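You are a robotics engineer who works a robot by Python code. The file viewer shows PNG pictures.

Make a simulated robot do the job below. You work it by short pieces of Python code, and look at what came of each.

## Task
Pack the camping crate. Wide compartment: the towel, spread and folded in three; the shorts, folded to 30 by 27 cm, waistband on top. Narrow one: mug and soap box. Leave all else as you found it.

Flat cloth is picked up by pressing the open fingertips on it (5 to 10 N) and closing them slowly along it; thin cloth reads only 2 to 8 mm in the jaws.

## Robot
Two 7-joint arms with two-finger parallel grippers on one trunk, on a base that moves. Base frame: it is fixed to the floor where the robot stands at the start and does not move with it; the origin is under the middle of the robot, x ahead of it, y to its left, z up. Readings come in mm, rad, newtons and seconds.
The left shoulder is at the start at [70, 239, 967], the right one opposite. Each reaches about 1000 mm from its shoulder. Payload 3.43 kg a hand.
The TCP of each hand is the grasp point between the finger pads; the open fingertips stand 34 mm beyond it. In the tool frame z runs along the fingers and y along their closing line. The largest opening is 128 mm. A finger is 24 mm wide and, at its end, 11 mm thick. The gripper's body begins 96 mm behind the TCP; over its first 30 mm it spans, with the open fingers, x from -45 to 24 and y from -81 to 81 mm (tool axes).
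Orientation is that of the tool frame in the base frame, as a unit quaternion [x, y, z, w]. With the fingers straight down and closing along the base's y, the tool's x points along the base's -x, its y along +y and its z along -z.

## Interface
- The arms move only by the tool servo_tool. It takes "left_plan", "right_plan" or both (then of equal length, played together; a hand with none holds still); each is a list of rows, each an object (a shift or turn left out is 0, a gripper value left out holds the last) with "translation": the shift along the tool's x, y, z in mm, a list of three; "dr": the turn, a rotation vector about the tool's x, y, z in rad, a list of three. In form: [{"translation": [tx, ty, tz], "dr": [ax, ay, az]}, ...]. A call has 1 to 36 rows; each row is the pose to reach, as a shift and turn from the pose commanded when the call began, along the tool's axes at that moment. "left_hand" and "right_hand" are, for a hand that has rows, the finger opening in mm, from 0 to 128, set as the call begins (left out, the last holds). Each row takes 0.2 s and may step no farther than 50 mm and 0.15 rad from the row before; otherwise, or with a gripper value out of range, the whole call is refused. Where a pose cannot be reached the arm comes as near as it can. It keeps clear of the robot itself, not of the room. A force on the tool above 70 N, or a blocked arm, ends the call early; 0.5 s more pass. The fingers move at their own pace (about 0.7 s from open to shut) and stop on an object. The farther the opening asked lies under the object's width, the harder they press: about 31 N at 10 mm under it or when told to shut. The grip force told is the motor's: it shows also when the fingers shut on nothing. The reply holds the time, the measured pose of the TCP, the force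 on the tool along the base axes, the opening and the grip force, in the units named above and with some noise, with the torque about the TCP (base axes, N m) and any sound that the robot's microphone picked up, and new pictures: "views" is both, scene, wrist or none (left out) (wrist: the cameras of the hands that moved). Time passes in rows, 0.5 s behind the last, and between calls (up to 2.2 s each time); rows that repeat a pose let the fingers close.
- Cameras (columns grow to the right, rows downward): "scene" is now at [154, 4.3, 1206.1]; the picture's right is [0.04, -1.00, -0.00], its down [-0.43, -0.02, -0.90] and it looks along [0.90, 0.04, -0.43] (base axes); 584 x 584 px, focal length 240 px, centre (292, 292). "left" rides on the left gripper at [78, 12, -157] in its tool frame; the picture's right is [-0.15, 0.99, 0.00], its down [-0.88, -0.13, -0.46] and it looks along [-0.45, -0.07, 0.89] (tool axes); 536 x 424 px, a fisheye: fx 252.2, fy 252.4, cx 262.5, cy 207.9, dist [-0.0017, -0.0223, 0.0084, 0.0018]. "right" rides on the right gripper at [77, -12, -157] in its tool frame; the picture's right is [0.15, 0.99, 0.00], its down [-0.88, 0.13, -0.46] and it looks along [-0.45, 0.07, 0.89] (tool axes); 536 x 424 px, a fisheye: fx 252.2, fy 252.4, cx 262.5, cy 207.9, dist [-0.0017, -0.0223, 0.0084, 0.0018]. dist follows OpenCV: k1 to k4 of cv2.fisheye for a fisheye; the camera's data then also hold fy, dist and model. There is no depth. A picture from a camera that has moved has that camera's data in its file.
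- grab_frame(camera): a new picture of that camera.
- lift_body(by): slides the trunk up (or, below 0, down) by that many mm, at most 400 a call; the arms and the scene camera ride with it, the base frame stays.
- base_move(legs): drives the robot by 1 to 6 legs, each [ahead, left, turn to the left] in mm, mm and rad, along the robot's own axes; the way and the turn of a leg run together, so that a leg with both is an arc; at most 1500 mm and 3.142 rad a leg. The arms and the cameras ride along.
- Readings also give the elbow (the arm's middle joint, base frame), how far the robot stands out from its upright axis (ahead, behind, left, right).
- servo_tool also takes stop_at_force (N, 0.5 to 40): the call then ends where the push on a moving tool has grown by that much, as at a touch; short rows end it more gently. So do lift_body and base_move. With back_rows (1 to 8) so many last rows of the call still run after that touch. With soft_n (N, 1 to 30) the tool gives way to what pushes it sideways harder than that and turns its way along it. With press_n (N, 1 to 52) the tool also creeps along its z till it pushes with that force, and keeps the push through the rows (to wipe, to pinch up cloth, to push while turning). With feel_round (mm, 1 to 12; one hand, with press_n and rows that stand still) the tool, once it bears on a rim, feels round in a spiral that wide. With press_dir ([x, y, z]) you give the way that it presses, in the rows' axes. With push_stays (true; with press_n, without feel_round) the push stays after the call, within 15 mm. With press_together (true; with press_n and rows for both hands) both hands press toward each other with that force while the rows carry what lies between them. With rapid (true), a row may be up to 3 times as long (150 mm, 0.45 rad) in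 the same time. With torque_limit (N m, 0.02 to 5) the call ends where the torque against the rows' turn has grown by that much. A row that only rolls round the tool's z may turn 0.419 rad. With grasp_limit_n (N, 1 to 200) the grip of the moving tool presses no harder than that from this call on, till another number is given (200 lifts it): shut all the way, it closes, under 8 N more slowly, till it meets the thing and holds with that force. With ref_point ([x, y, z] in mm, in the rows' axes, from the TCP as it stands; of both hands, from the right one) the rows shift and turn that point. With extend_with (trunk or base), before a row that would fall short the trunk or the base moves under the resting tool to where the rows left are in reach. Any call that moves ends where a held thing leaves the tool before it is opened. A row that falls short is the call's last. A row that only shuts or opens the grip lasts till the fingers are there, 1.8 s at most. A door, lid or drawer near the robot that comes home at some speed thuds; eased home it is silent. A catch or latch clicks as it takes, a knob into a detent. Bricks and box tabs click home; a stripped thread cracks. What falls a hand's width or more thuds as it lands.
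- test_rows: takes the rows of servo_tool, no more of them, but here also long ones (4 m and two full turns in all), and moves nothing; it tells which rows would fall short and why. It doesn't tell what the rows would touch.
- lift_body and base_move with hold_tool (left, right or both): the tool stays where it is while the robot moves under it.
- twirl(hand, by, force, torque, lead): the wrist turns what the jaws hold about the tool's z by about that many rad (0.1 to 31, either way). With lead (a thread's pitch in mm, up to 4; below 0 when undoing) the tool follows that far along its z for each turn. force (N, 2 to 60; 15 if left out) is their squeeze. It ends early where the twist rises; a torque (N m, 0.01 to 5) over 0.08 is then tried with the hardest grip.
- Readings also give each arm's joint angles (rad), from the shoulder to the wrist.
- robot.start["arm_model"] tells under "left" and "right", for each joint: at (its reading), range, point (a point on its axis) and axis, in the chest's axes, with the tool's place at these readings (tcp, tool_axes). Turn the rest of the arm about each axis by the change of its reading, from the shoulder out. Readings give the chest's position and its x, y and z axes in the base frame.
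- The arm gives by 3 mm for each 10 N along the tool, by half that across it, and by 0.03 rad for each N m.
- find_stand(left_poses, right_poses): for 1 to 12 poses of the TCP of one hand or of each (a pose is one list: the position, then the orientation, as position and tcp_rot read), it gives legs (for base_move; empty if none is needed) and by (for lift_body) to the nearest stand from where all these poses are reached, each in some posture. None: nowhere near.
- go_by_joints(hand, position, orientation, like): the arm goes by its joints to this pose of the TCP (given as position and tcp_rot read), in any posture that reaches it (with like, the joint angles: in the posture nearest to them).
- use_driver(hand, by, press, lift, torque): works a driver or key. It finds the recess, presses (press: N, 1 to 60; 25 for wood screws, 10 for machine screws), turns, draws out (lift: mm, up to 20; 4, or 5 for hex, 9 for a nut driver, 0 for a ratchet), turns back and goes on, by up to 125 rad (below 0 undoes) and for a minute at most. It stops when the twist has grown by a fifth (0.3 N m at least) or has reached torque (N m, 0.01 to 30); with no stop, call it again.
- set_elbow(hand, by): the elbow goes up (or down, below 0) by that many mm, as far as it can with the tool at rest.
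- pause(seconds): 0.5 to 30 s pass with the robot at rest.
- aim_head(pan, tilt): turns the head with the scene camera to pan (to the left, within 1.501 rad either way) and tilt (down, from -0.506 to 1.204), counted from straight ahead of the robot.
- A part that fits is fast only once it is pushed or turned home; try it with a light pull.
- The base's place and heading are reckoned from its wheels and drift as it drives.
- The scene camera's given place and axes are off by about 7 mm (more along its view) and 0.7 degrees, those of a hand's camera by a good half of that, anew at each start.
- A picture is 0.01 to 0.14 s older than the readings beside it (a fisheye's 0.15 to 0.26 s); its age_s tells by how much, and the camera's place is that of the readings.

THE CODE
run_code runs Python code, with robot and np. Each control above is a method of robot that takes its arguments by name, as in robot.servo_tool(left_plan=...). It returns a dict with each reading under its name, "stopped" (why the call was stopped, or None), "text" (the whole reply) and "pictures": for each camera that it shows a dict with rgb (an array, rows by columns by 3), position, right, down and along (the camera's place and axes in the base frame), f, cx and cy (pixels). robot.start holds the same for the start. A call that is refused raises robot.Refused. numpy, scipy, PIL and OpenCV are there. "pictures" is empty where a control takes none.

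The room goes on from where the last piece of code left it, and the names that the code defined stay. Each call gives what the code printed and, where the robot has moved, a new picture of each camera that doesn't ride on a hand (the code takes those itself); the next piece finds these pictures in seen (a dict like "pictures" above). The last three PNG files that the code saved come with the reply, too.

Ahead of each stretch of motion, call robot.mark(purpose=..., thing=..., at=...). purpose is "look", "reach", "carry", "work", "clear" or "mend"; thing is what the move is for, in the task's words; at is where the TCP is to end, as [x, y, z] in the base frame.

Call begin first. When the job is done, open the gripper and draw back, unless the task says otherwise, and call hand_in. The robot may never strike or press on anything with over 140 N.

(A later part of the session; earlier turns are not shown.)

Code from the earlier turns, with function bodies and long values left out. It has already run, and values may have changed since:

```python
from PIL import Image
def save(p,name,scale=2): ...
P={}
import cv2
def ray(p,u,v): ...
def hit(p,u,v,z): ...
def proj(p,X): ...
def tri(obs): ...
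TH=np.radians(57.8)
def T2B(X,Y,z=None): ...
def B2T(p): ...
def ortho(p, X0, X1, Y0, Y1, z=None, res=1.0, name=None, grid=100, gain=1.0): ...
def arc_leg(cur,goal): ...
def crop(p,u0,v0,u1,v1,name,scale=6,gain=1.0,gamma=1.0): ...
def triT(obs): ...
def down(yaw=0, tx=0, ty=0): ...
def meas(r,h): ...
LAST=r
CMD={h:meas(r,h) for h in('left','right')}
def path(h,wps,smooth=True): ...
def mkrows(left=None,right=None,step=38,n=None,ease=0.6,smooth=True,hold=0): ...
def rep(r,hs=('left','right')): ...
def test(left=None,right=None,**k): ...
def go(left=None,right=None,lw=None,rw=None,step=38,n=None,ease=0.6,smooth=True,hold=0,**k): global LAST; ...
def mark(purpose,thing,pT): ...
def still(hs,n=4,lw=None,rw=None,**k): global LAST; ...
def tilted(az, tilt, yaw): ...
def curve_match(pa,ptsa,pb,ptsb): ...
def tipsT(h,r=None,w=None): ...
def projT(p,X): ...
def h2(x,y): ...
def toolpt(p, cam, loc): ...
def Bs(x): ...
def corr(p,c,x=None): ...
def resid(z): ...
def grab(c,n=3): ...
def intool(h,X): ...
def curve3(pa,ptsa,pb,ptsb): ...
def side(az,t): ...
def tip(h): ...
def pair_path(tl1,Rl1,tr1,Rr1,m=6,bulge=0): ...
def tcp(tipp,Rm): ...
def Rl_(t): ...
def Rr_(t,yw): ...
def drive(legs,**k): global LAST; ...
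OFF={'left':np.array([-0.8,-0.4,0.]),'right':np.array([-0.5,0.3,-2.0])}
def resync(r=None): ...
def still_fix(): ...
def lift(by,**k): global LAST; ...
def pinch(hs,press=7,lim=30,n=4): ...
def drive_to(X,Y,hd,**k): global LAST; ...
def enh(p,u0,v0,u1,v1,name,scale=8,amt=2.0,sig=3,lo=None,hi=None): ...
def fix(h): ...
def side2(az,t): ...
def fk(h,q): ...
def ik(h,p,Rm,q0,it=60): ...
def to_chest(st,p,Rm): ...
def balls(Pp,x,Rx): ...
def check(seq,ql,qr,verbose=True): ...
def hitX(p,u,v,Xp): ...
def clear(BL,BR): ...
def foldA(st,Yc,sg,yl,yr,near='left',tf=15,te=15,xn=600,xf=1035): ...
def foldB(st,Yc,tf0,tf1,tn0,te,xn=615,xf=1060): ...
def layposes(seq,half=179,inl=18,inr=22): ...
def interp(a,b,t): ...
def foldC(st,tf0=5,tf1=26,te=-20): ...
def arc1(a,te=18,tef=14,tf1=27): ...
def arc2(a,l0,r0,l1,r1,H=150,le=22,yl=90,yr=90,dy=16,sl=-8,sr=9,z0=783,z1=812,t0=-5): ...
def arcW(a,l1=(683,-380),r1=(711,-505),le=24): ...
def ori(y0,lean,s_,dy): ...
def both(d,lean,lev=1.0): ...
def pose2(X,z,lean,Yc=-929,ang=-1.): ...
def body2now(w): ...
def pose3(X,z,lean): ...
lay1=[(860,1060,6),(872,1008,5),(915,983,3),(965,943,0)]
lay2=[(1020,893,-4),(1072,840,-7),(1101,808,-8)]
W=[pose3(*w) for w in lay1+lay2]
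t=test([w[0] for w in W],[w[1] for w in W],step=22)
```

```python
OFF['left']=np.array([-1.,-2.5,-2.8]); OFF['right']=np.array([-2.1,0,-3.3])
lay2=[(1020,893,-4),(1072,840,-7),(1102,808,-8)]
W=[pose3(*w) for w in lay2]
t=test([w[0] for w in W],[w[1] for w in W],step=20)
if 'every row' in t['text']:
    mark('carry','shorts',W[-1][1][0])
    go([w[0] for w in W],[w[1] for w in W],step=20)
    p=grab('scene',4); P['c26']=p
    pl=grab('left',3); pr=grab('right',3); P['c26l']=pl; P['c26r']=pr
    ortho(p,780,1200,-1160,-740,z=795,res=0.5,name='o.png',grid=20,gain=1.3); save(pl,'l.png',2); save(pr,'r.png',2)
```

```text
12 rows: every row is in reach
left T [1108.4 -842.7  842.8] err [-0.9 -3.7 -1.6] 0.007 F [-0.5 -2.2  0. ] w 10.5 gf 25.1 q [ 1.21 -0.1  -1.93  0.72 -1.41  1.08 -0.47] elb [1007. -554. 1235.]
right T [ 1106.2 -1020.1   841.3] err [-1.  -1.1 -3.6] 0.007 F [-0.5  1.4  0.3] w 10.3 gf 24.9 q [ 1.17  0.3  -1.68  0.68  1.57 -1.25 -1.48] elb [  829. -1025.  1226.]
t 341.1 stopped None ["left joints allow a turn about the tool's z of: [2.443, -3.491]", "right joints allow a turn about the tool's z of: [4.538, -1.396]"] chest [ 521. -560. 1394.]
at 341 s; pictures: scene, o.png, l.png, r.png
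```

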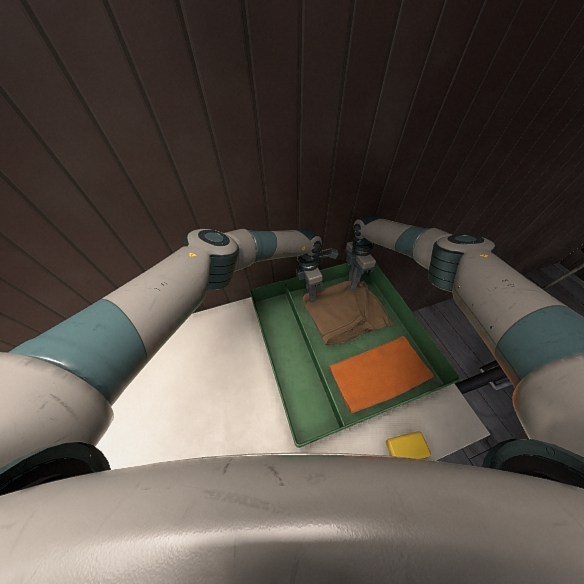

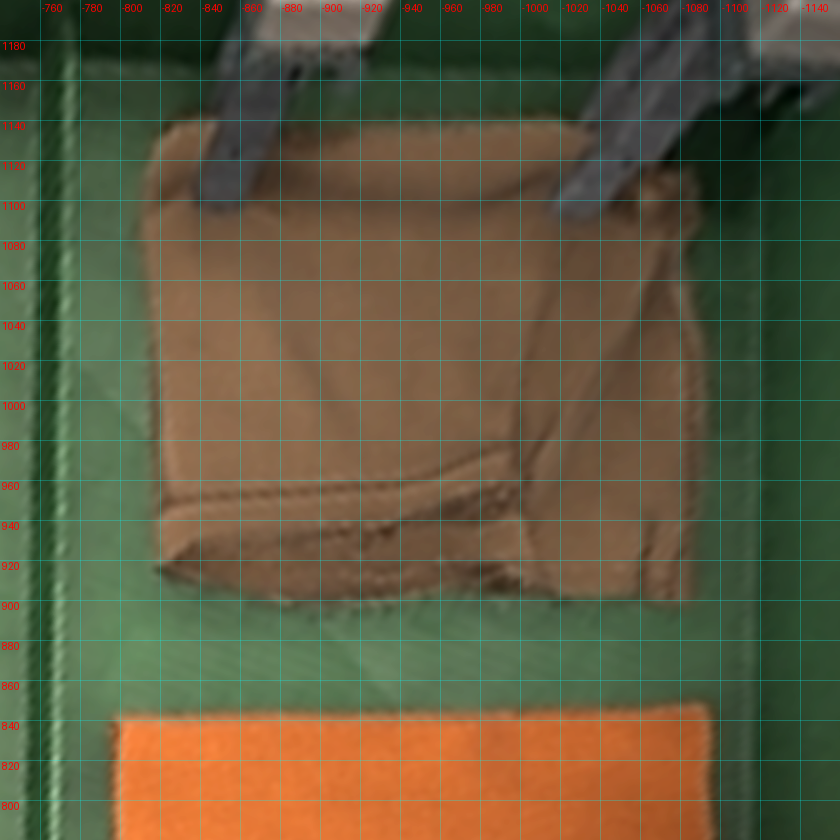

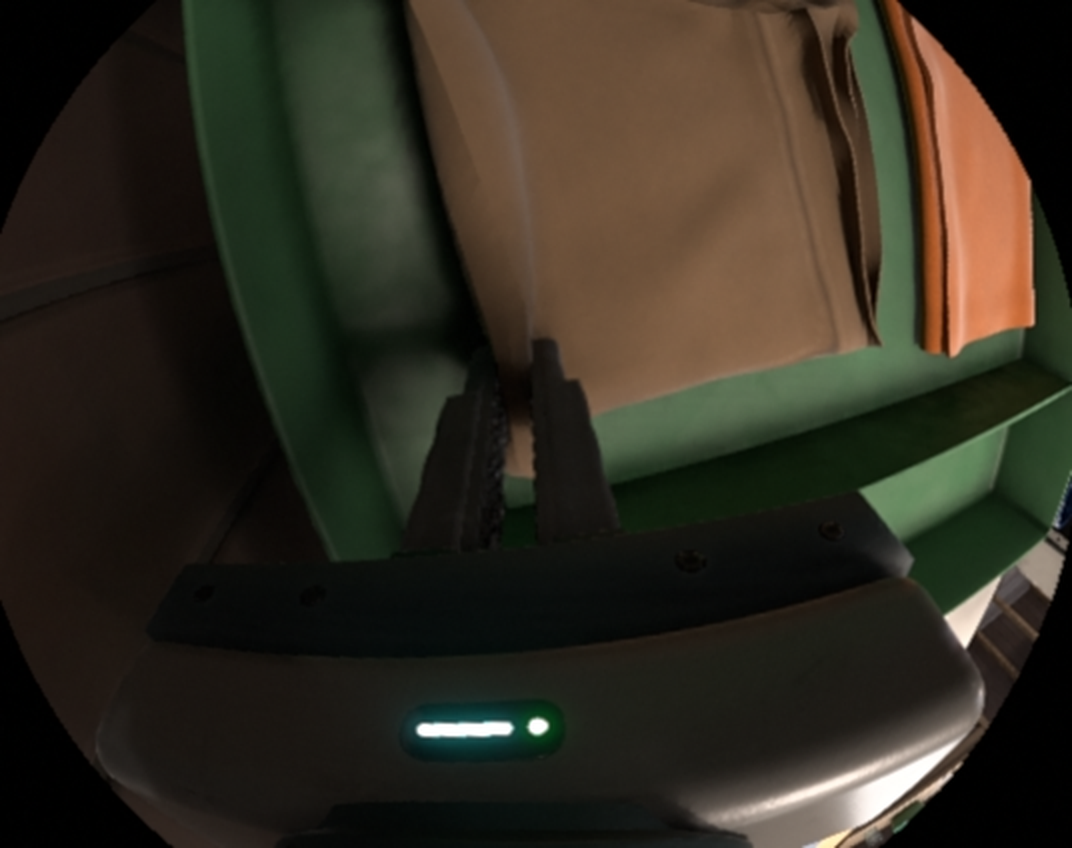

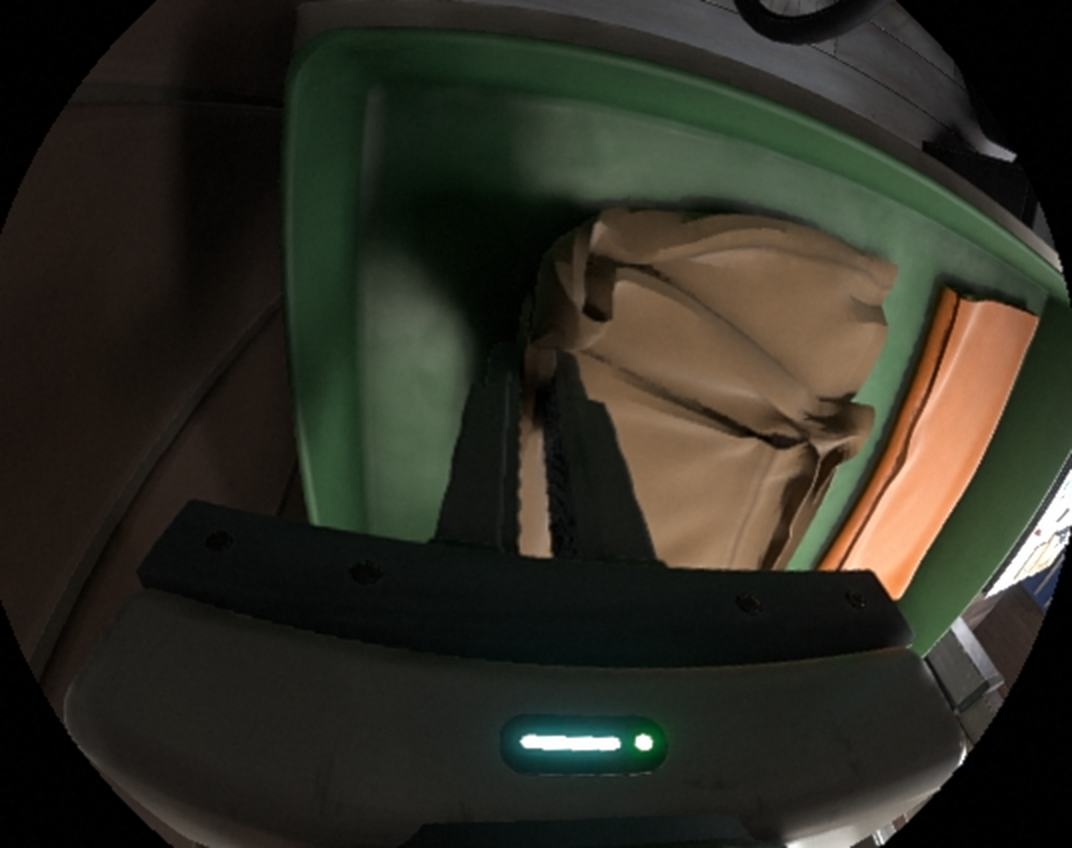

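```python
W=[pose3(*w) for w in [(1104,809,-7),(1120,810,3),(1120,850,5),(1095,905,6),(1050,925,5)]]
t=test([w[0] for w in W],[w[1] for w in W],step=18)
if 'every row' in t['text']:
    mark('clear','shorts',W[-1][1][0])
    go([w[0] for w in W],[w[1] for w in W],lw=40,rw=40,step=18)
    p=grab('scene',5); P['c27']=p
    pl=grab('left',4); pr=grab('right',4); P['c27l']=pl; P['c27r']=pr
    ortho(p,780,1200,-1160,-740,z=795,res=0.5,name='o.png',grid=20,gain=1.3); save(pl,'l.png',2); save(pr,'r.png',2)
```

```text
14 rows: every row is in reach
left T [1048.4 -841.4  960. ] err [-1.2 -2.8 -1.6] 0.012 F [ 0.4  0.7 -0.2] w 39.7 gf 0.1 q [ 1.52  0.   -2.07  1.44 -1.68  1.02  0.23] elb [1054. -526. 1359.]
right T [ 1044.8 -1019.3   958.7] err [-2.8 -0.7 -3.4] 0.007 F [ 0.8  0.1 -0.3] w 40.3 gf 0.1 q [ 1.33  0.72 -1.73  1.54  1.4  -1.13 -1.  ] elb [  726. -1161.  1309.]
t 344.9 stopped None ["left joints allow a turn about the tool's z of: [3.142, -2.793]", "right joints allow a turn about the tool's z of: [4.014, -1.92]"] chest [ 521. -560. 1394.]
at 345 s; pictures: scene, o.png, l.png, r.png
```

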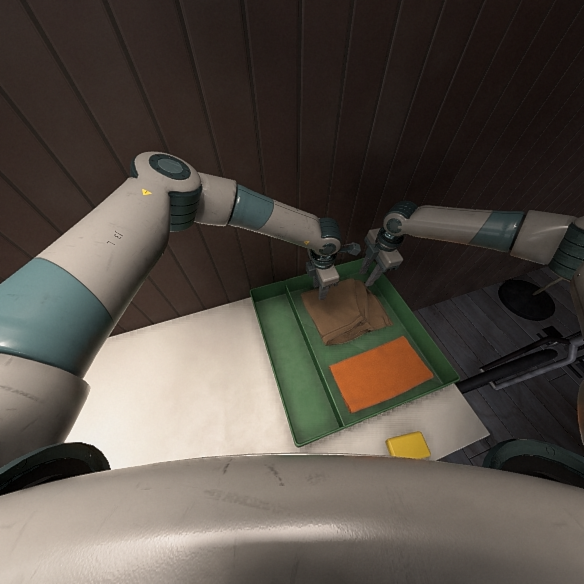

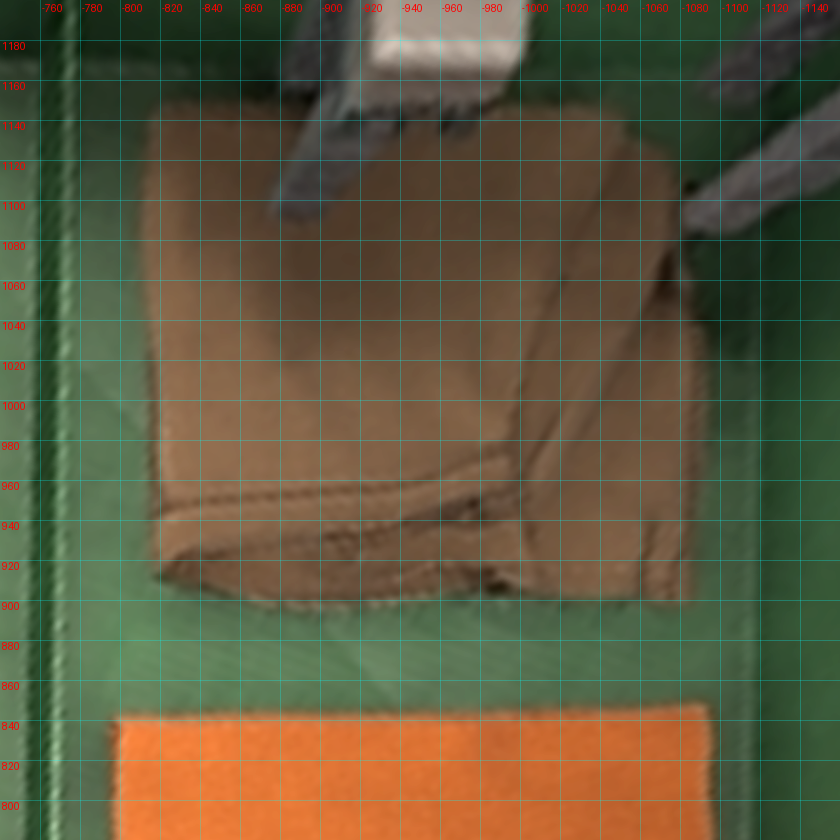

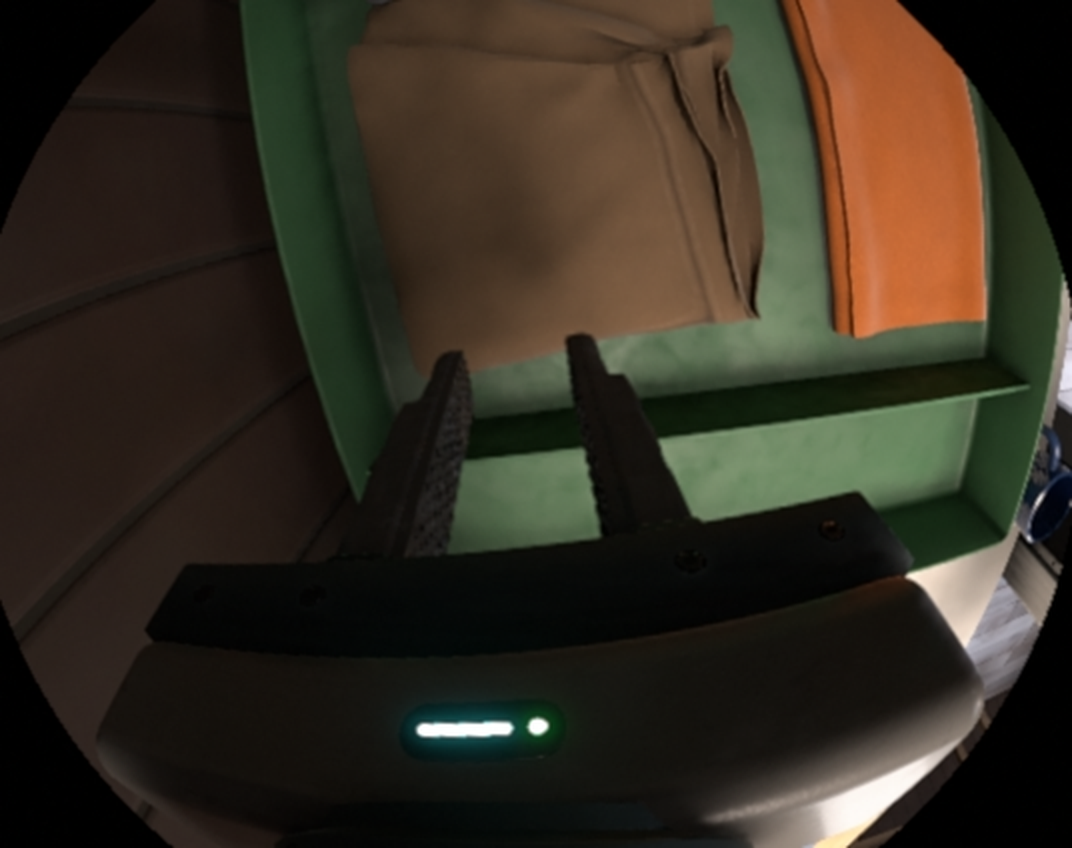

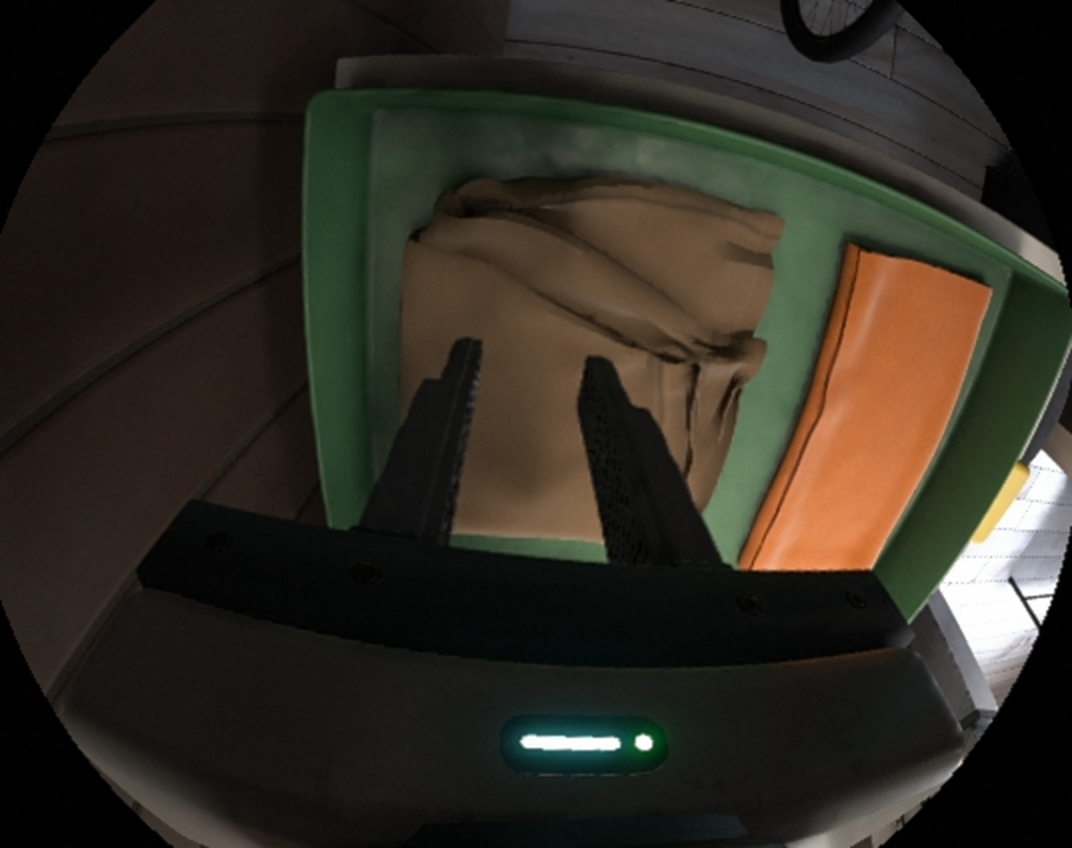

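```python
ortho(P['c27l'],840,1200,-1140,-760,z=795,res=0.4,name='l.png',grid=20,gain=1.5)
ortho(P['c27r'],840,1200,-1140,-760,z=795,res=0.4,name='r.png',grid=20,gain=1.5)
crop(P['c27'],290,265,400,355,'s.png',9,gain=1.6)
```

```text
at 345 s; pictures: l.png, r.png, s.png
```

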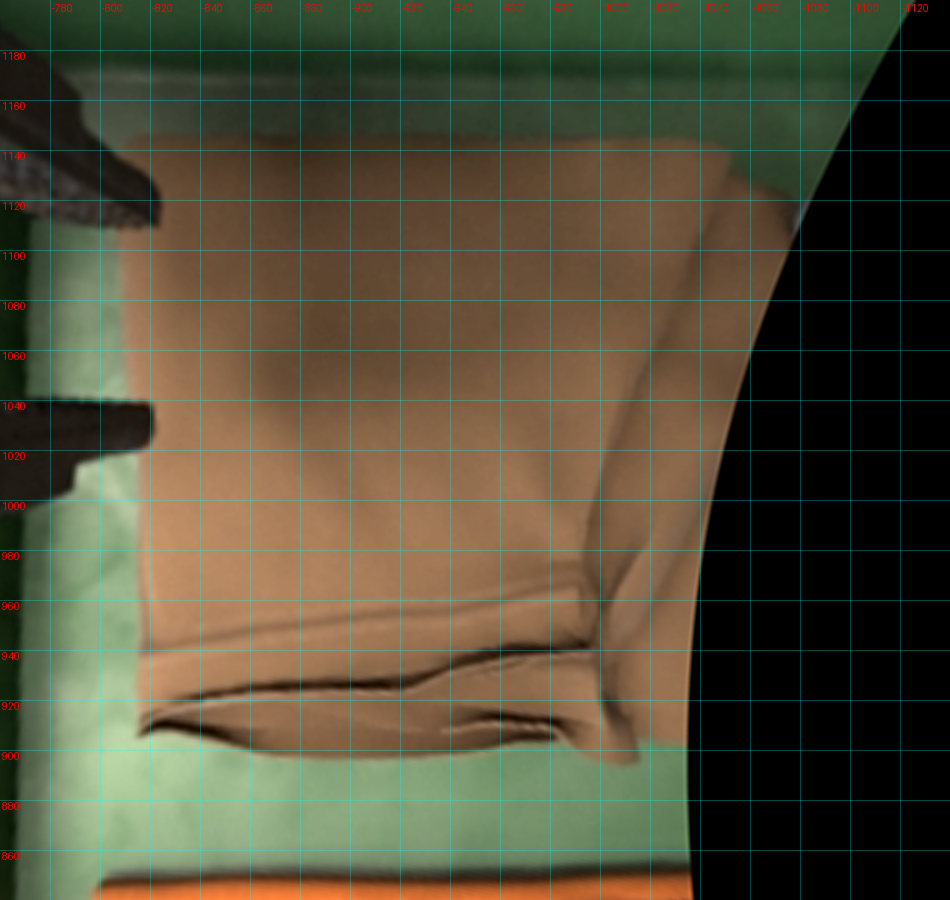

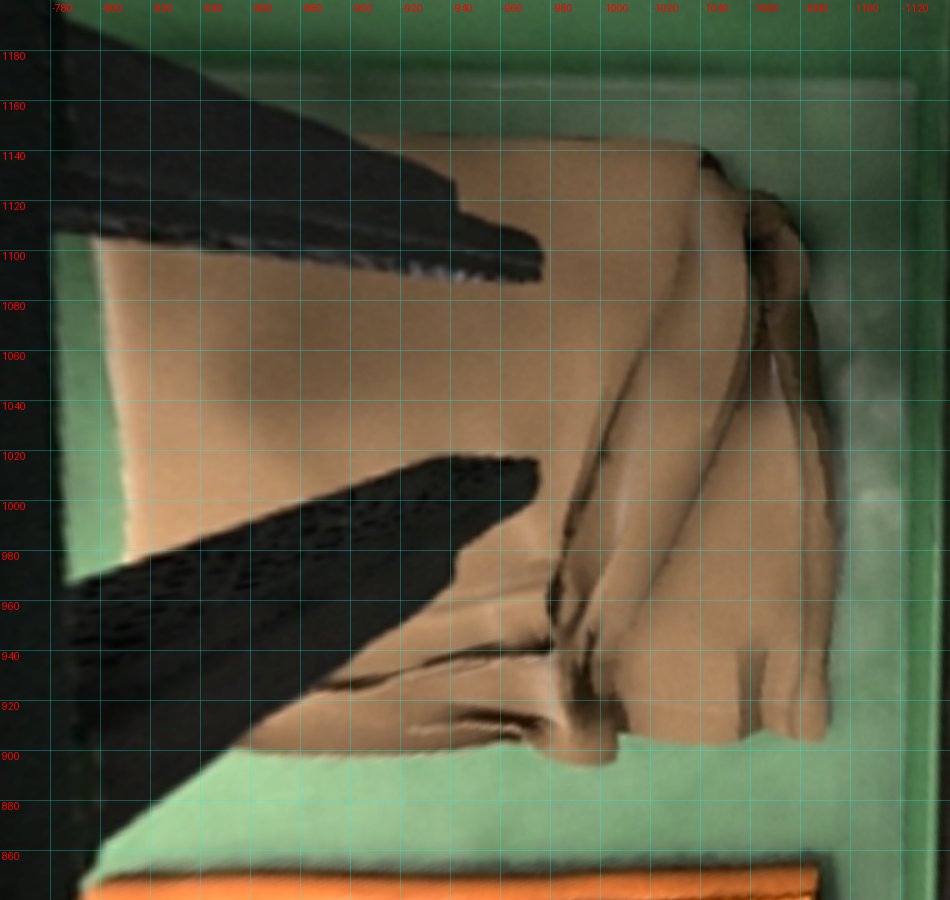

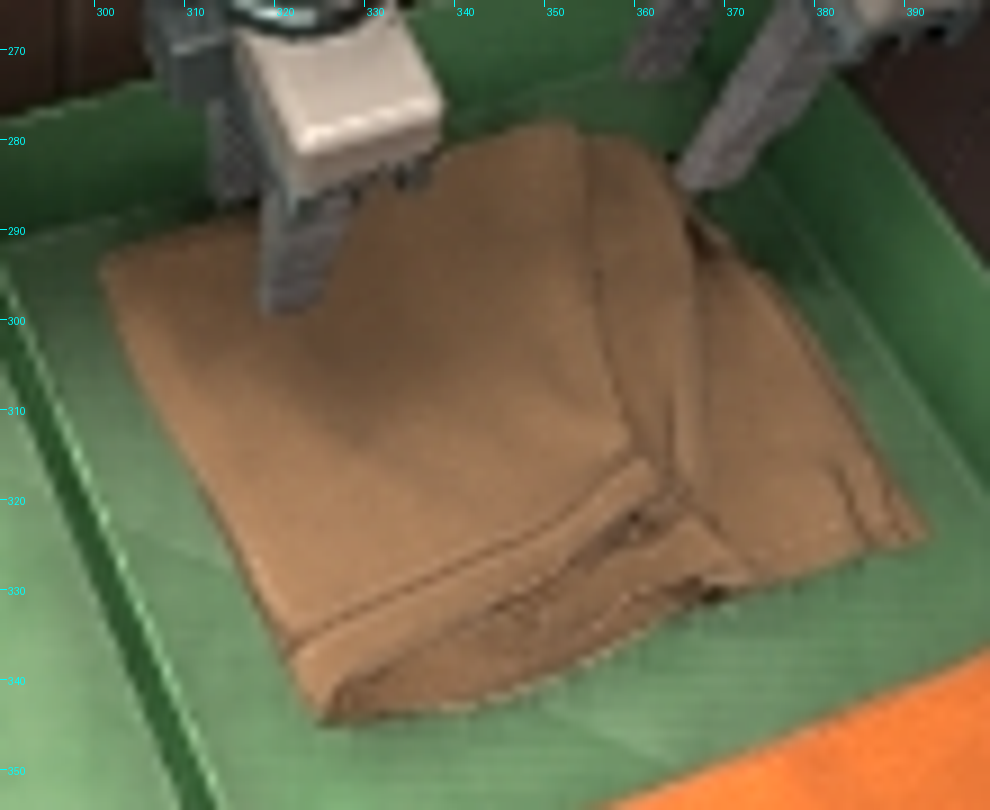

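```python
S,Lc,Rc=P['c27'],P['c27l'],P['c27r']
def px(p,X,Y,z=795): return tuple(np.array(proj(p,T2B(X,Y,z))).ravel())
pts={'waist fold corner':[(S,325.5,345),(Lc,*px(Lc,905,-815))],
'seam left':[(S,321.5,337.5),(Lc,*px(Lc,939,-816))],
'seam right':[(S,360,314.5),(Lc,*px(Lc,971,-990)),(Rc,*px(Rc,966,-978))],
'waist side corner':[(S,373,329),(Lc,*px(Lc,895,-1015)),(Rc,*px(Rc,895,-1006))],
'hem corner':[(S,393,324.5),(Rc,*px(Rc,904,-1090))],
'crease right':[(S,353.5,279),(Lc,*px(Lc,1139,-1052)),(Rc,*px(Rc,1140,-1040))],
'crease left':[(S,300.5,293),(Lc,*px(Lc,1143,-807))],
'hem wrinkle':[(S,382.5,316.5),(Rc,*px(Rc,940,-1062))]}
for k,v in pts.items(): print(k,triT(v))
# dense height by plane sweep between the two hand cameras and scene camera
def og(p,z): 
    im=ortho(p,880,1160,-1110,-790,z=z,res=1.0).astype(np.float32).mean(2); return cv2.GaussianBlur(im,(0,0),1.2)-cv2.GaussianBlur(im,(0,0),6)
zs=np.arange(782,835,2); sc=[]
for z in zs:
    a,b_=og(S,z),og(Rc,z); c=og(Lc,z); g=lambda x: cv2.GaussianBlur(x,(0,0),10)
    sc.append(g(a*b_)/np.sqrt(g(a*a)*g(b_*b_)+1e-3)+g(a*c)/np.sqrt(g(a*a)*g(c*c)+1e-3)+g(c*b_)/np.sqrt(g(c*c)*g(b_*b_)+1e-3))
sc=np.array(sc); H=zs[sc.argmax(0)]; Q=sc.max(0)
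np.set_printoptions(linewidth=200)
print(np.where(Q>0.9,H-783,-1)[10::20,10::20])
```

```text
waist fold corner (array([ 908.2, -817. ,  803.3]), [0.5, 0.5])
seam left (array([ 940.3, -816.8,  798.9]), [0.5, 0.5])
seam right (array([ 971.1, -985.1,  810.5]), [1.0, 2.3, 1.5])
waist side corner (array([  901.1, -1007.3,   805.3]), [6.4, 4.3, 2.2])
hem corner (array([  899.9, -1089.7,   785.7]), [0.1, 0.1])
crease right (array([ 1132.5, -1044.5,   808.7]), [4.2, 1.6, 3.3])
crease left (array([1135.6, -812.9,  814.5]), [0.3, 0.3])
hem wrinkle (array([  939.4, -1063.6,   797.7]), [1.9, 1.9])
[[-1 -1 -1 -1 -1 -1 -1  1 -1  7 25 -1 -1 -1 -1 -1]
 [-1 -1 -1 -1 -1 -1 -1 -1 -1 23 31 35 31 27 -1 -1]
 [-1 -1 -1 -1 -1 -1 -1 -1 -1 -1 35 29 31 -1 -1 -1]
 [23 23 -1 -1 -1 -1 -1 -1 -1 27 -1 19 35 35 -1 -1]
 [-1 21 27 -1 -1 -1 -1 -1 -1 -1 19 17 -1 -1 -1 -1]
 [-1 -1 -1 27 21 19 17 -1 -1 19 19 19 23 25 -1 -1]
 [-1 -1 -1 25 21 -1 -1 11 -1 21 21 19 23 23 -1 -1]
 [-1 -1 -1 21 17 -1 -1 11 -1 23 23 45 29 25 -1 -1]
 [-1 -1 -1 21 -1 -1 -1 -1 -1 25 25 -1 -1 -1 -1 -1]
 [-1 -1 -1 -1 -1 15 13 15 19 27 27 25 -1 -1 -1 -1]
 [-1 -1 -1 -1 -1 -1 15 15 19 27 29 21 -1 -1 -1 -1]
 [-1 -1 -1 -1 17 19 19 15 13 15 29 -1 -1 -1 -1 -1]
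 [-1 -1 -1 -1 -1 15 15 15 15 -1 31 -1 -1 -1 -1 -1]
 [-1 -1 -1  7  1 15 15 17  1 -1 -1 -1 -1 -1 -1 -1]]
at 345 s; pictures: none, as the robot has not moved
```

```python
crop(P['c20r'],380,50,500,190,'a.png',7,gain=1.5)
crop(P['c20'],360,410,420,465,'b.png',14,gain=1.2)
A_=P['c24r']; B_=P['c24']; C_=P['c24l']
W=Image.new('RGB',(1500,560))
crop(A_,365,150,430,220,'t1.png',8); crop(B_,378,420,440,465,'t2.png',8); crop(C_,385,55,435,125,'t3.png',8)
W.paste(Image.open('t1.png'),(0,0)); W.paste(Image.open('t2.png'),(540,0)); W.paste(Image.open('t3.png'),(1060,0))
crop(P['c20r'],380,50,500,190,'a.png',7,gain=1.5); crop(P['c20'],360,410,420,465,'b.png',14,gain=1.2); W.save('c.png')
```

```text
at 345 s; pictures: a.png, b.png, c.png
```

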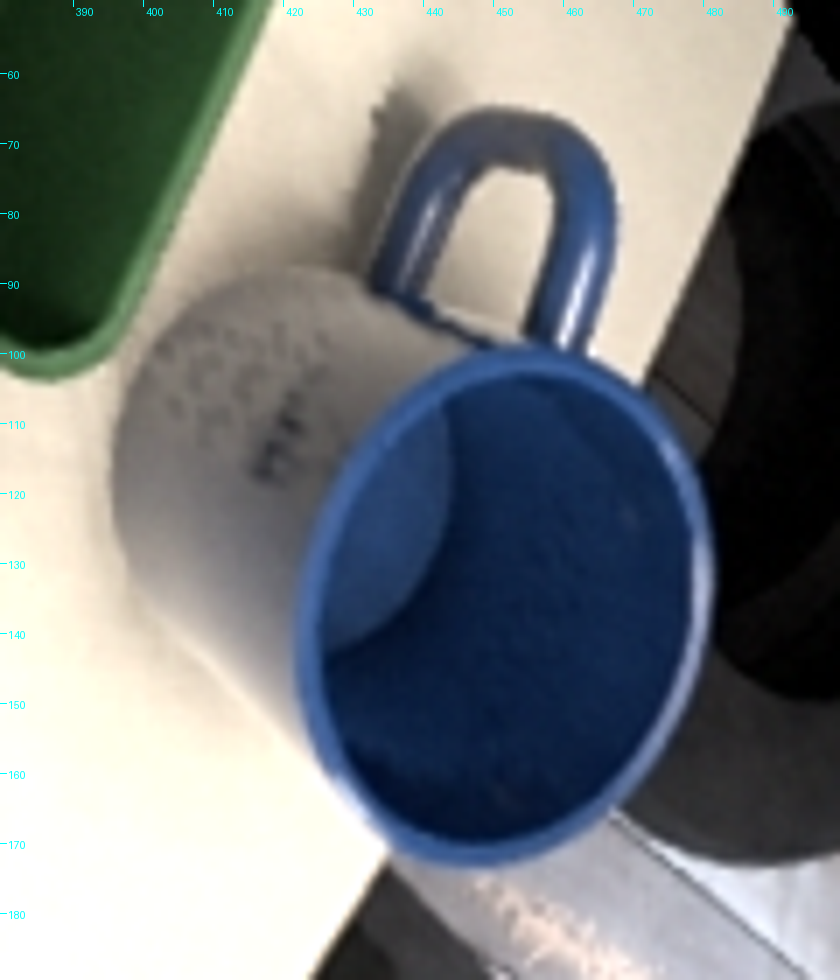

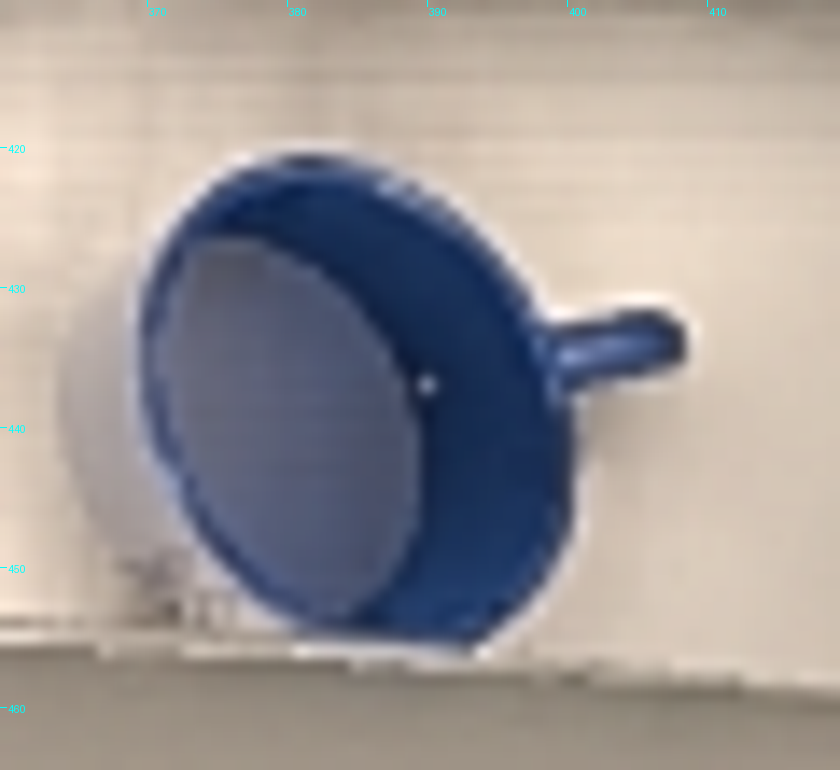

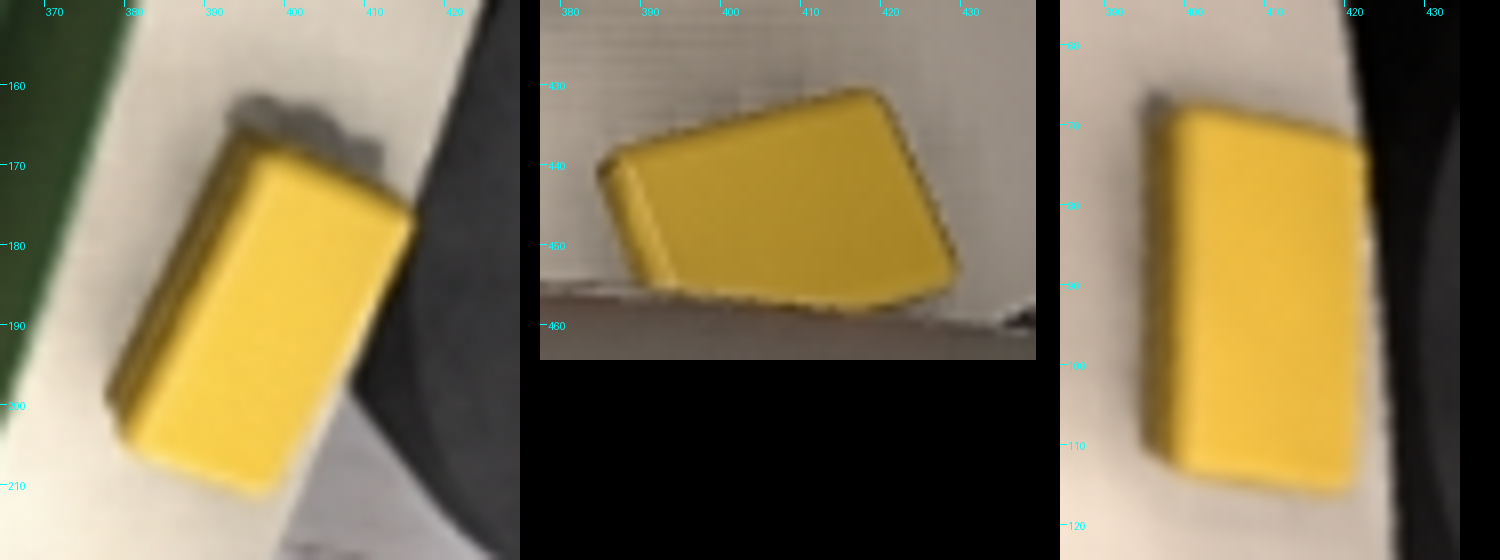

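```python
from scipy.optimize import least_squares
def fitc(pts):
    A=np.c_[2*pts[:,0],2*pts[:,1],np.ones(len(pts))]; s=np.linalg.lstsq(A,(pts[:,:2]**2).sum(1),rcond=None)[0]; r=np.sqrt(s[2]+s[0]**2+s[1]**2)
    return s[0],s[1],r,np.std(np.linalg.norm(pts[:,:2]-s[:2],axis=1))
rimR=[(455,98.5),(470,104),(479,118),(481.5,133),(478,150),(467,165),(447,173.5),(432,167),(424,155),(421.5,141),(425,122),(437,106)]
rimS=[(381,420.3),(389,423),(396,429.5),(400.5,441),(400,449),(393,456),(378,452.5),(372.5,445),(369.4,435),(371,427),(375,422.5)]
for z in (850,855,860,865,870):
    print(z,np.round(fitc(np.array([B2T(hit(P['c20r'],u,v,z)) for u,v in rimR])),1),np.round(fitc(np.array([B2T(hit(P['c20'],u,v,z)) for u,v in rimS])),1))
print('base',np.round(fitc(np.array([B2T(hit(P['c20r'],u,v,782)) for u,v in [(423,87.5),(410,91),(401,99),(396,110),(395.5,120),(398,131)]])),1))
print('handle',triT([(P['c20r'],459,67),(P['c20'],408,434)]))
for nm,c in {'far-right':[(A_,396.5,168),(B_,419.5,431),(C_,399.5,67.5)],'near-right':[(A_,416.5,177),(B_,430,454),(C_,423,72.5)],'far-left':[(A_,380.5,206),(B_,387.5,438),(C_,399,113.5)],'near-left':[(A_,398,212),(C_,421,116)]}.items(): print(nm,triT(c))
```

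```text
850 [ 578.4 -621.    41.     0.4] [ 579.9 -625.1   40.2    0.8]
855 [ 582.5 -620.9   40.1    0.4] [ 579.6 -623.5   39.9    0.8]
860 [ 586.7 -620.8   39.1    0.4] [ 579.3 -621.9   39.7    0.8]
865 [ 590.9 -620.7   38.2    0.4] [ 579.  -620.3   39.4    0.8]
870 [ 595.1 -620.6   37.2    0.3] [ 578.7 -618.7   39.1    0.8]
base [ 583.2 -621.    37.9    0.2]
handle (array([ 589.9, -697.3,  823.3]), [1.6, 1.6])
far-right (array([ 583.1, -955.7,  803.2]), [4.7, 3.6, 1.3])
near-right (array([ 527.7, -946. ,  808.7]), [2.9, 2.2, 0.8])
far-left (array([ 599.8, -858.2,  812.2]), [1.4, 3.4, 2.0])
near-left (array([ 547.7, -849.7,  812.4]), [1.0, 1.0])
at 345 s; pictures: none, as the robot has not moved
```

```python
st3=np.array([358,-376,-25.]); b=LAST['robot x, y, heading']; cur=np.r_[B2T([b[0],b[1],0])[:2],np.degrees(b[2]-TH)]
gl=tcp((590,-621,925),down(61)); gr=tcp((570,-902,915),down(81))
wl,wr=body2now(gl),body2now(gr); print(wl[0],wr[0])
s4=np.r_[st3,1394]; sc_=np.r_[cur,1394]
seq=[(sc_,interp(CMD['left'],wl,t),interp(CMD['right'],wr,t)) for t in (0,.33,.66,1)]
seq+=[(s4,tcp((582,-621,816),down(61)),tcp((564,-902,786),down(81))),(s4,tcp((590,-621,925),down(61)),tcp((570,-902,900),down(81))),
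      (s4,tcp((760,-660,925),down(95)),tcp((620,-850,900),down(85))),
      (s4,tcp((935,-692,925),down(125)),tcp((730,-692,900),down(89))),(s4,tcp((935,-692,819),down(125)),tcp((730,-692,789),down(89)))]
w=check(seq,np.array(LAST['left_joint angles']),np.array(LAST['right_joint angles']))
t=test([wl],[wr],step=34)
```

```text
[ 766.883 -779.489  959.   ] [  772.933 -1061.135   949.   ]
[  0.   0.  39. 315.] [628. 608.] [ 1.5  0.  -2.1  1.4 -1.7  1.   0.2] [ 1.3  0.7 -1.7  1.5  1.4 -1.1 -1. ]
[  0.   0.  68. 277.] [570. 542.] [ 1.5 -0.  -2.1  1.7 -1.7  1.   0.4] [ 1.3  0.9 -1.8  1.8  1.3 -1.1 -0.9]
[  0.   0.  98. 192.] [521. 483.] [ 1.5 -0.1 -2.1  1.8 -1.8  1.1  0.5] [ 1.3  1.  -1.8  2.   1.2 -1.2 -0.9]
[  0.   0. 130. 113.] [482. 430.] [ 1.4 -0.2 -2.   2.  -1.9  1.2  0.6] [ 1.3  1.2 -1.9  2.1  1.1 -1.2 -0.8]
[  0.   0. 130. 141.] [536. 503.] [ 1.2 -0.2 -2.1  1.8 -2.1  1.2  0.5] [ 1.1  1.1 -2.   1.9  1.  -0.9 -0.8]
[  0.   0. 130. 113.] [482. 438.] [ 1.4 -0.1 -2.   2.  -1.9  1.3  0.6] [ 1.3  1.2 -1.9  2.1  1.1 -1.1 -0.8]
[  0.   0.  84. 271.] [565. 439.] [ 1.4  0.  -1.9  1.7 -1.8  1.3  0.6] [ 1.3  1.  -1.9  2.1  1.1 -1.2 -0.7]
[  0.   0.  17. 265.] [681. 472.] [ 1.4  0.1 -1.8  1.1 -1.6  1.3  0.6] [ 1.2  0.6 -1.8  2.   1.1 -1.3 -0.5]
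[  0.   0.  19. 281.] [720. 534.] [ 1.2 -0.  -1.9  0.9 -1.7  1.1  0.5] [ 1.1  0.5 -1.9  1.8  1.  -1.2 -0.5]
11 rows: every row is in reach
at 345 s; pictures: scene
```

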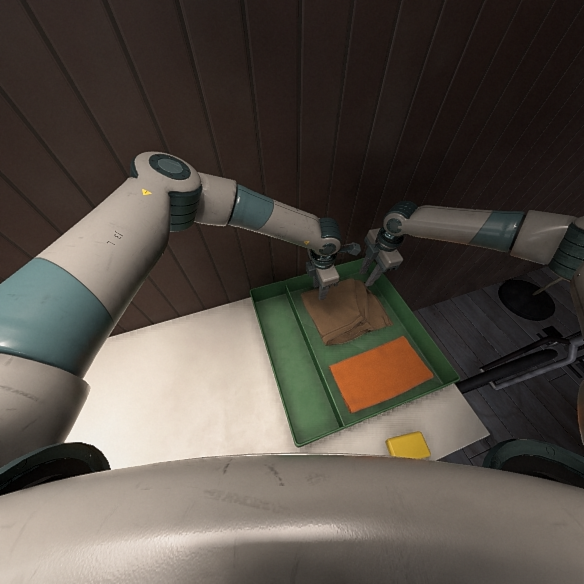

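```python
st3=np.array([366,-366,-25.])
wl,wr=body2now(gl),body2now(gr)
t=test([wl],[wr],step=34)
if 'every row' in t['text']:
    mark('reach','mug',gl[0])
    go([wl],[wr],lw=104,rw=84,step=34)
    pl=grab('left',4); pr=grab('right',4); P['c28l']=pl; P['c28r']=pr
    r=drive_to(*st3)
    p=grab('scene',4); P['c29']=p
    P['c29l']=grab('left',4); P['c29r']=grab('right',4)
    W=Image.new('RGB',(1072,848))
    for i,k in enumerate(['c28l','c28r','c29l','c29r']): W.paste(Image.fromarray(np.clip(np.asarray(P[k]['rgb']).astype(float)*1.2,0,255).astype(np.uint8)),((i%2)*536,(i//2)*424))
    W.save('w.png'); save(p,'s.png',2); print(tip('left'),tip('right'))
```

```text
11 rows: every row is in reach
left T [ 759.1 -791.2  957.2] err [-0.8 -1.  -1.8] 0.011 F [-0.4  0.1  0.3] w 104.2 gf 0.0 q [ 1.46 -0.22 -2.08  1.96 -1.88  1.18  0.62] elb [1005. -605. 1333.]
right T [  762.9 -1071.7   945.2] err [-3.   0.1 -3.8] 0.004 F [ 0.6 -0.2 -0.3] w 83.8 gf 0.1 q [ 1.26  1.26 -1.88  2.16  1.12 -1.14 -0.83] elb [  507. -1230.  1337.]
t 347.5 stopped None ["left joints allow a turn about the tool's z of: [3.665, -2.793]", "right joints allow a turn about the tool's z of: [3.84, -2.269]"] chest [ 518. -561. 1394.]
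left T [ 589.4 -620.5  956.7] err [-0.9 -0.9 -1.8] 0.01 F [ 0.1 -0.1 -0.4] w 104.2 gf 0.0 q [ 1.46 -0.22 -2.08  1.96 -1.88  1.18  0.62] elb [ 851. -458. 1333.]
right T [ 567.5 -900.1  945.3] err [-2.9  0.4 -3.8] 0.004 F [ 0.3 -0.1 -0.3] w 83.8 gf 0.2 q [ 1.26  1.26 -1.88  2.16  1.12 -1.14 -0.83] elb [  297. -1034.  1337.]
t 350.1 stopped None [] chest [ 371. -369. 1394.]
robot T [ 373. -360.    0.] -25.0
[ 590.251 -619.522  924.5  ] [ 570.485 -900.533  915.1  ]
at 350 s; pictures: scene, w.png, s.png
```

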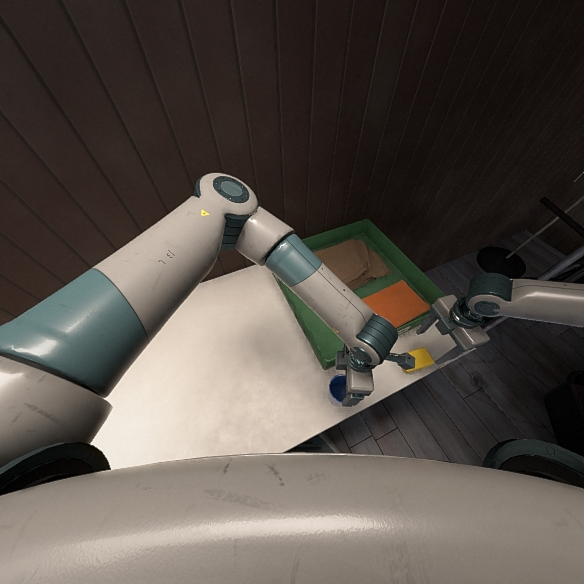

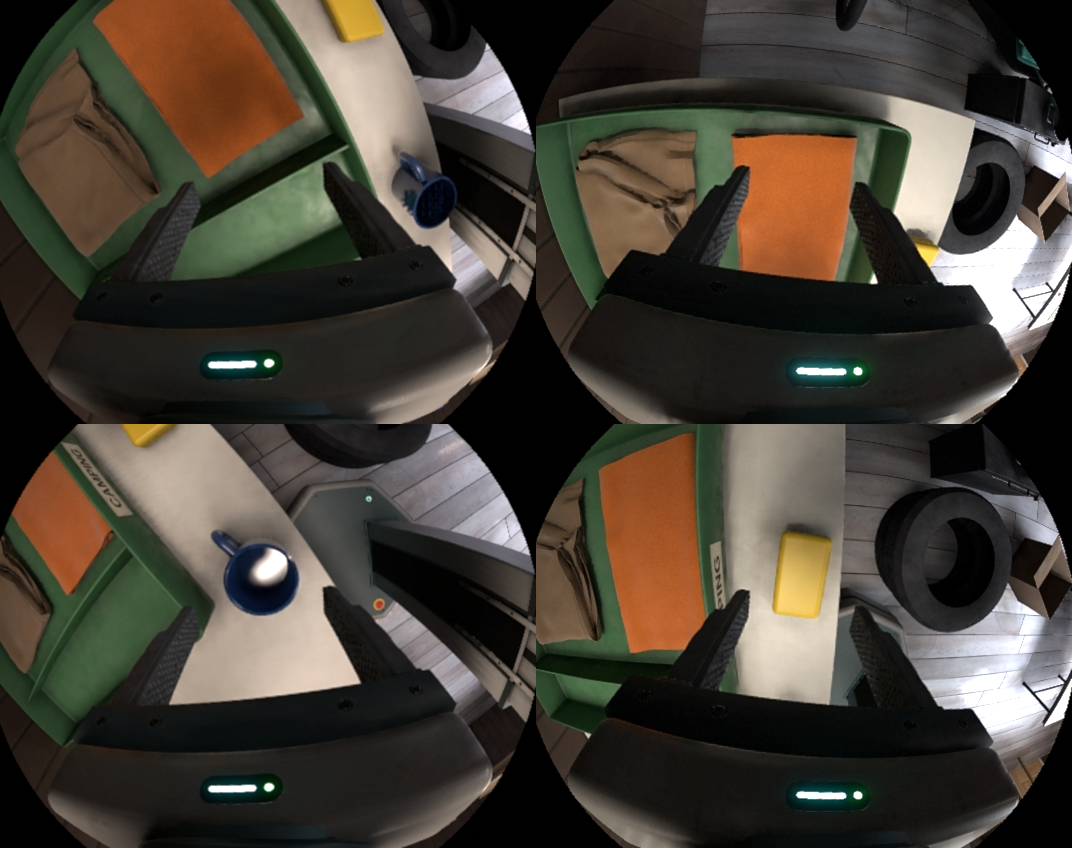

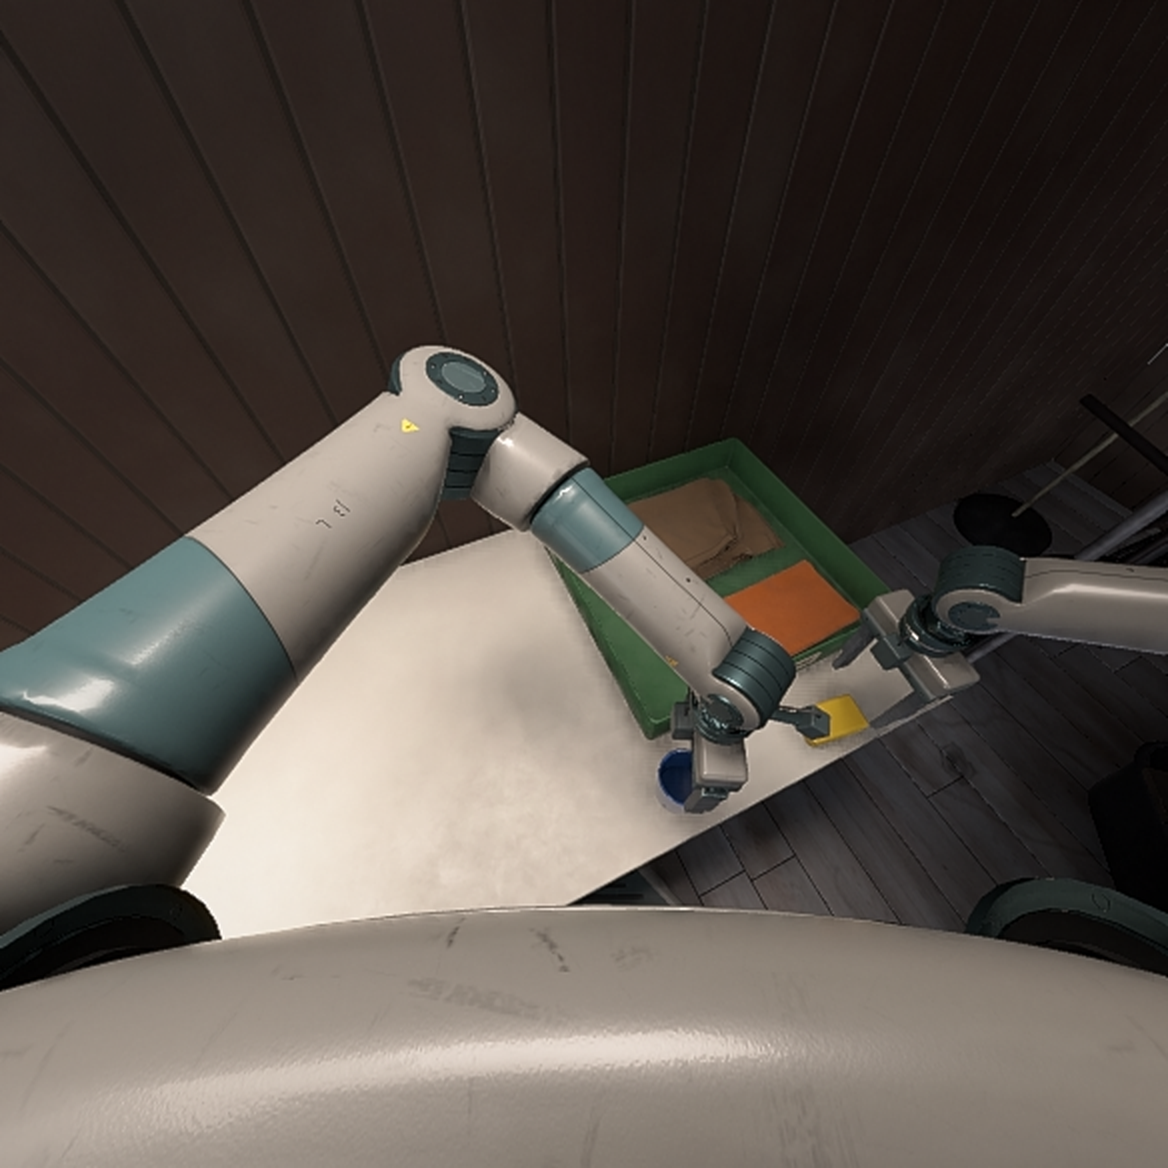

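```python
ortho(P['c29l'],510,690,-730,-550,z=856,res=0.3,name='t1.png',grid=10,gain=1.3)
ortho(P['c29r'],490,670,-990,-810,z=807,res=0.3,name='t2.png',grid=10,gain=1.0)
W=Image.new('RGB',(1200,600)); W.paste(Image.open('t1.png'),(0,0)); W.paste(Image.open('t2.png'),(600,0))
crop(P['c28l'],0,35,180,270,'a.png',5,gain=1.9); crop(P['c28r'],25,115,200,290,'b.png',6,gain=1.9); W.save('c.png')
```

```text
at 350 s; pictures: a.png, b.png, c.png
```

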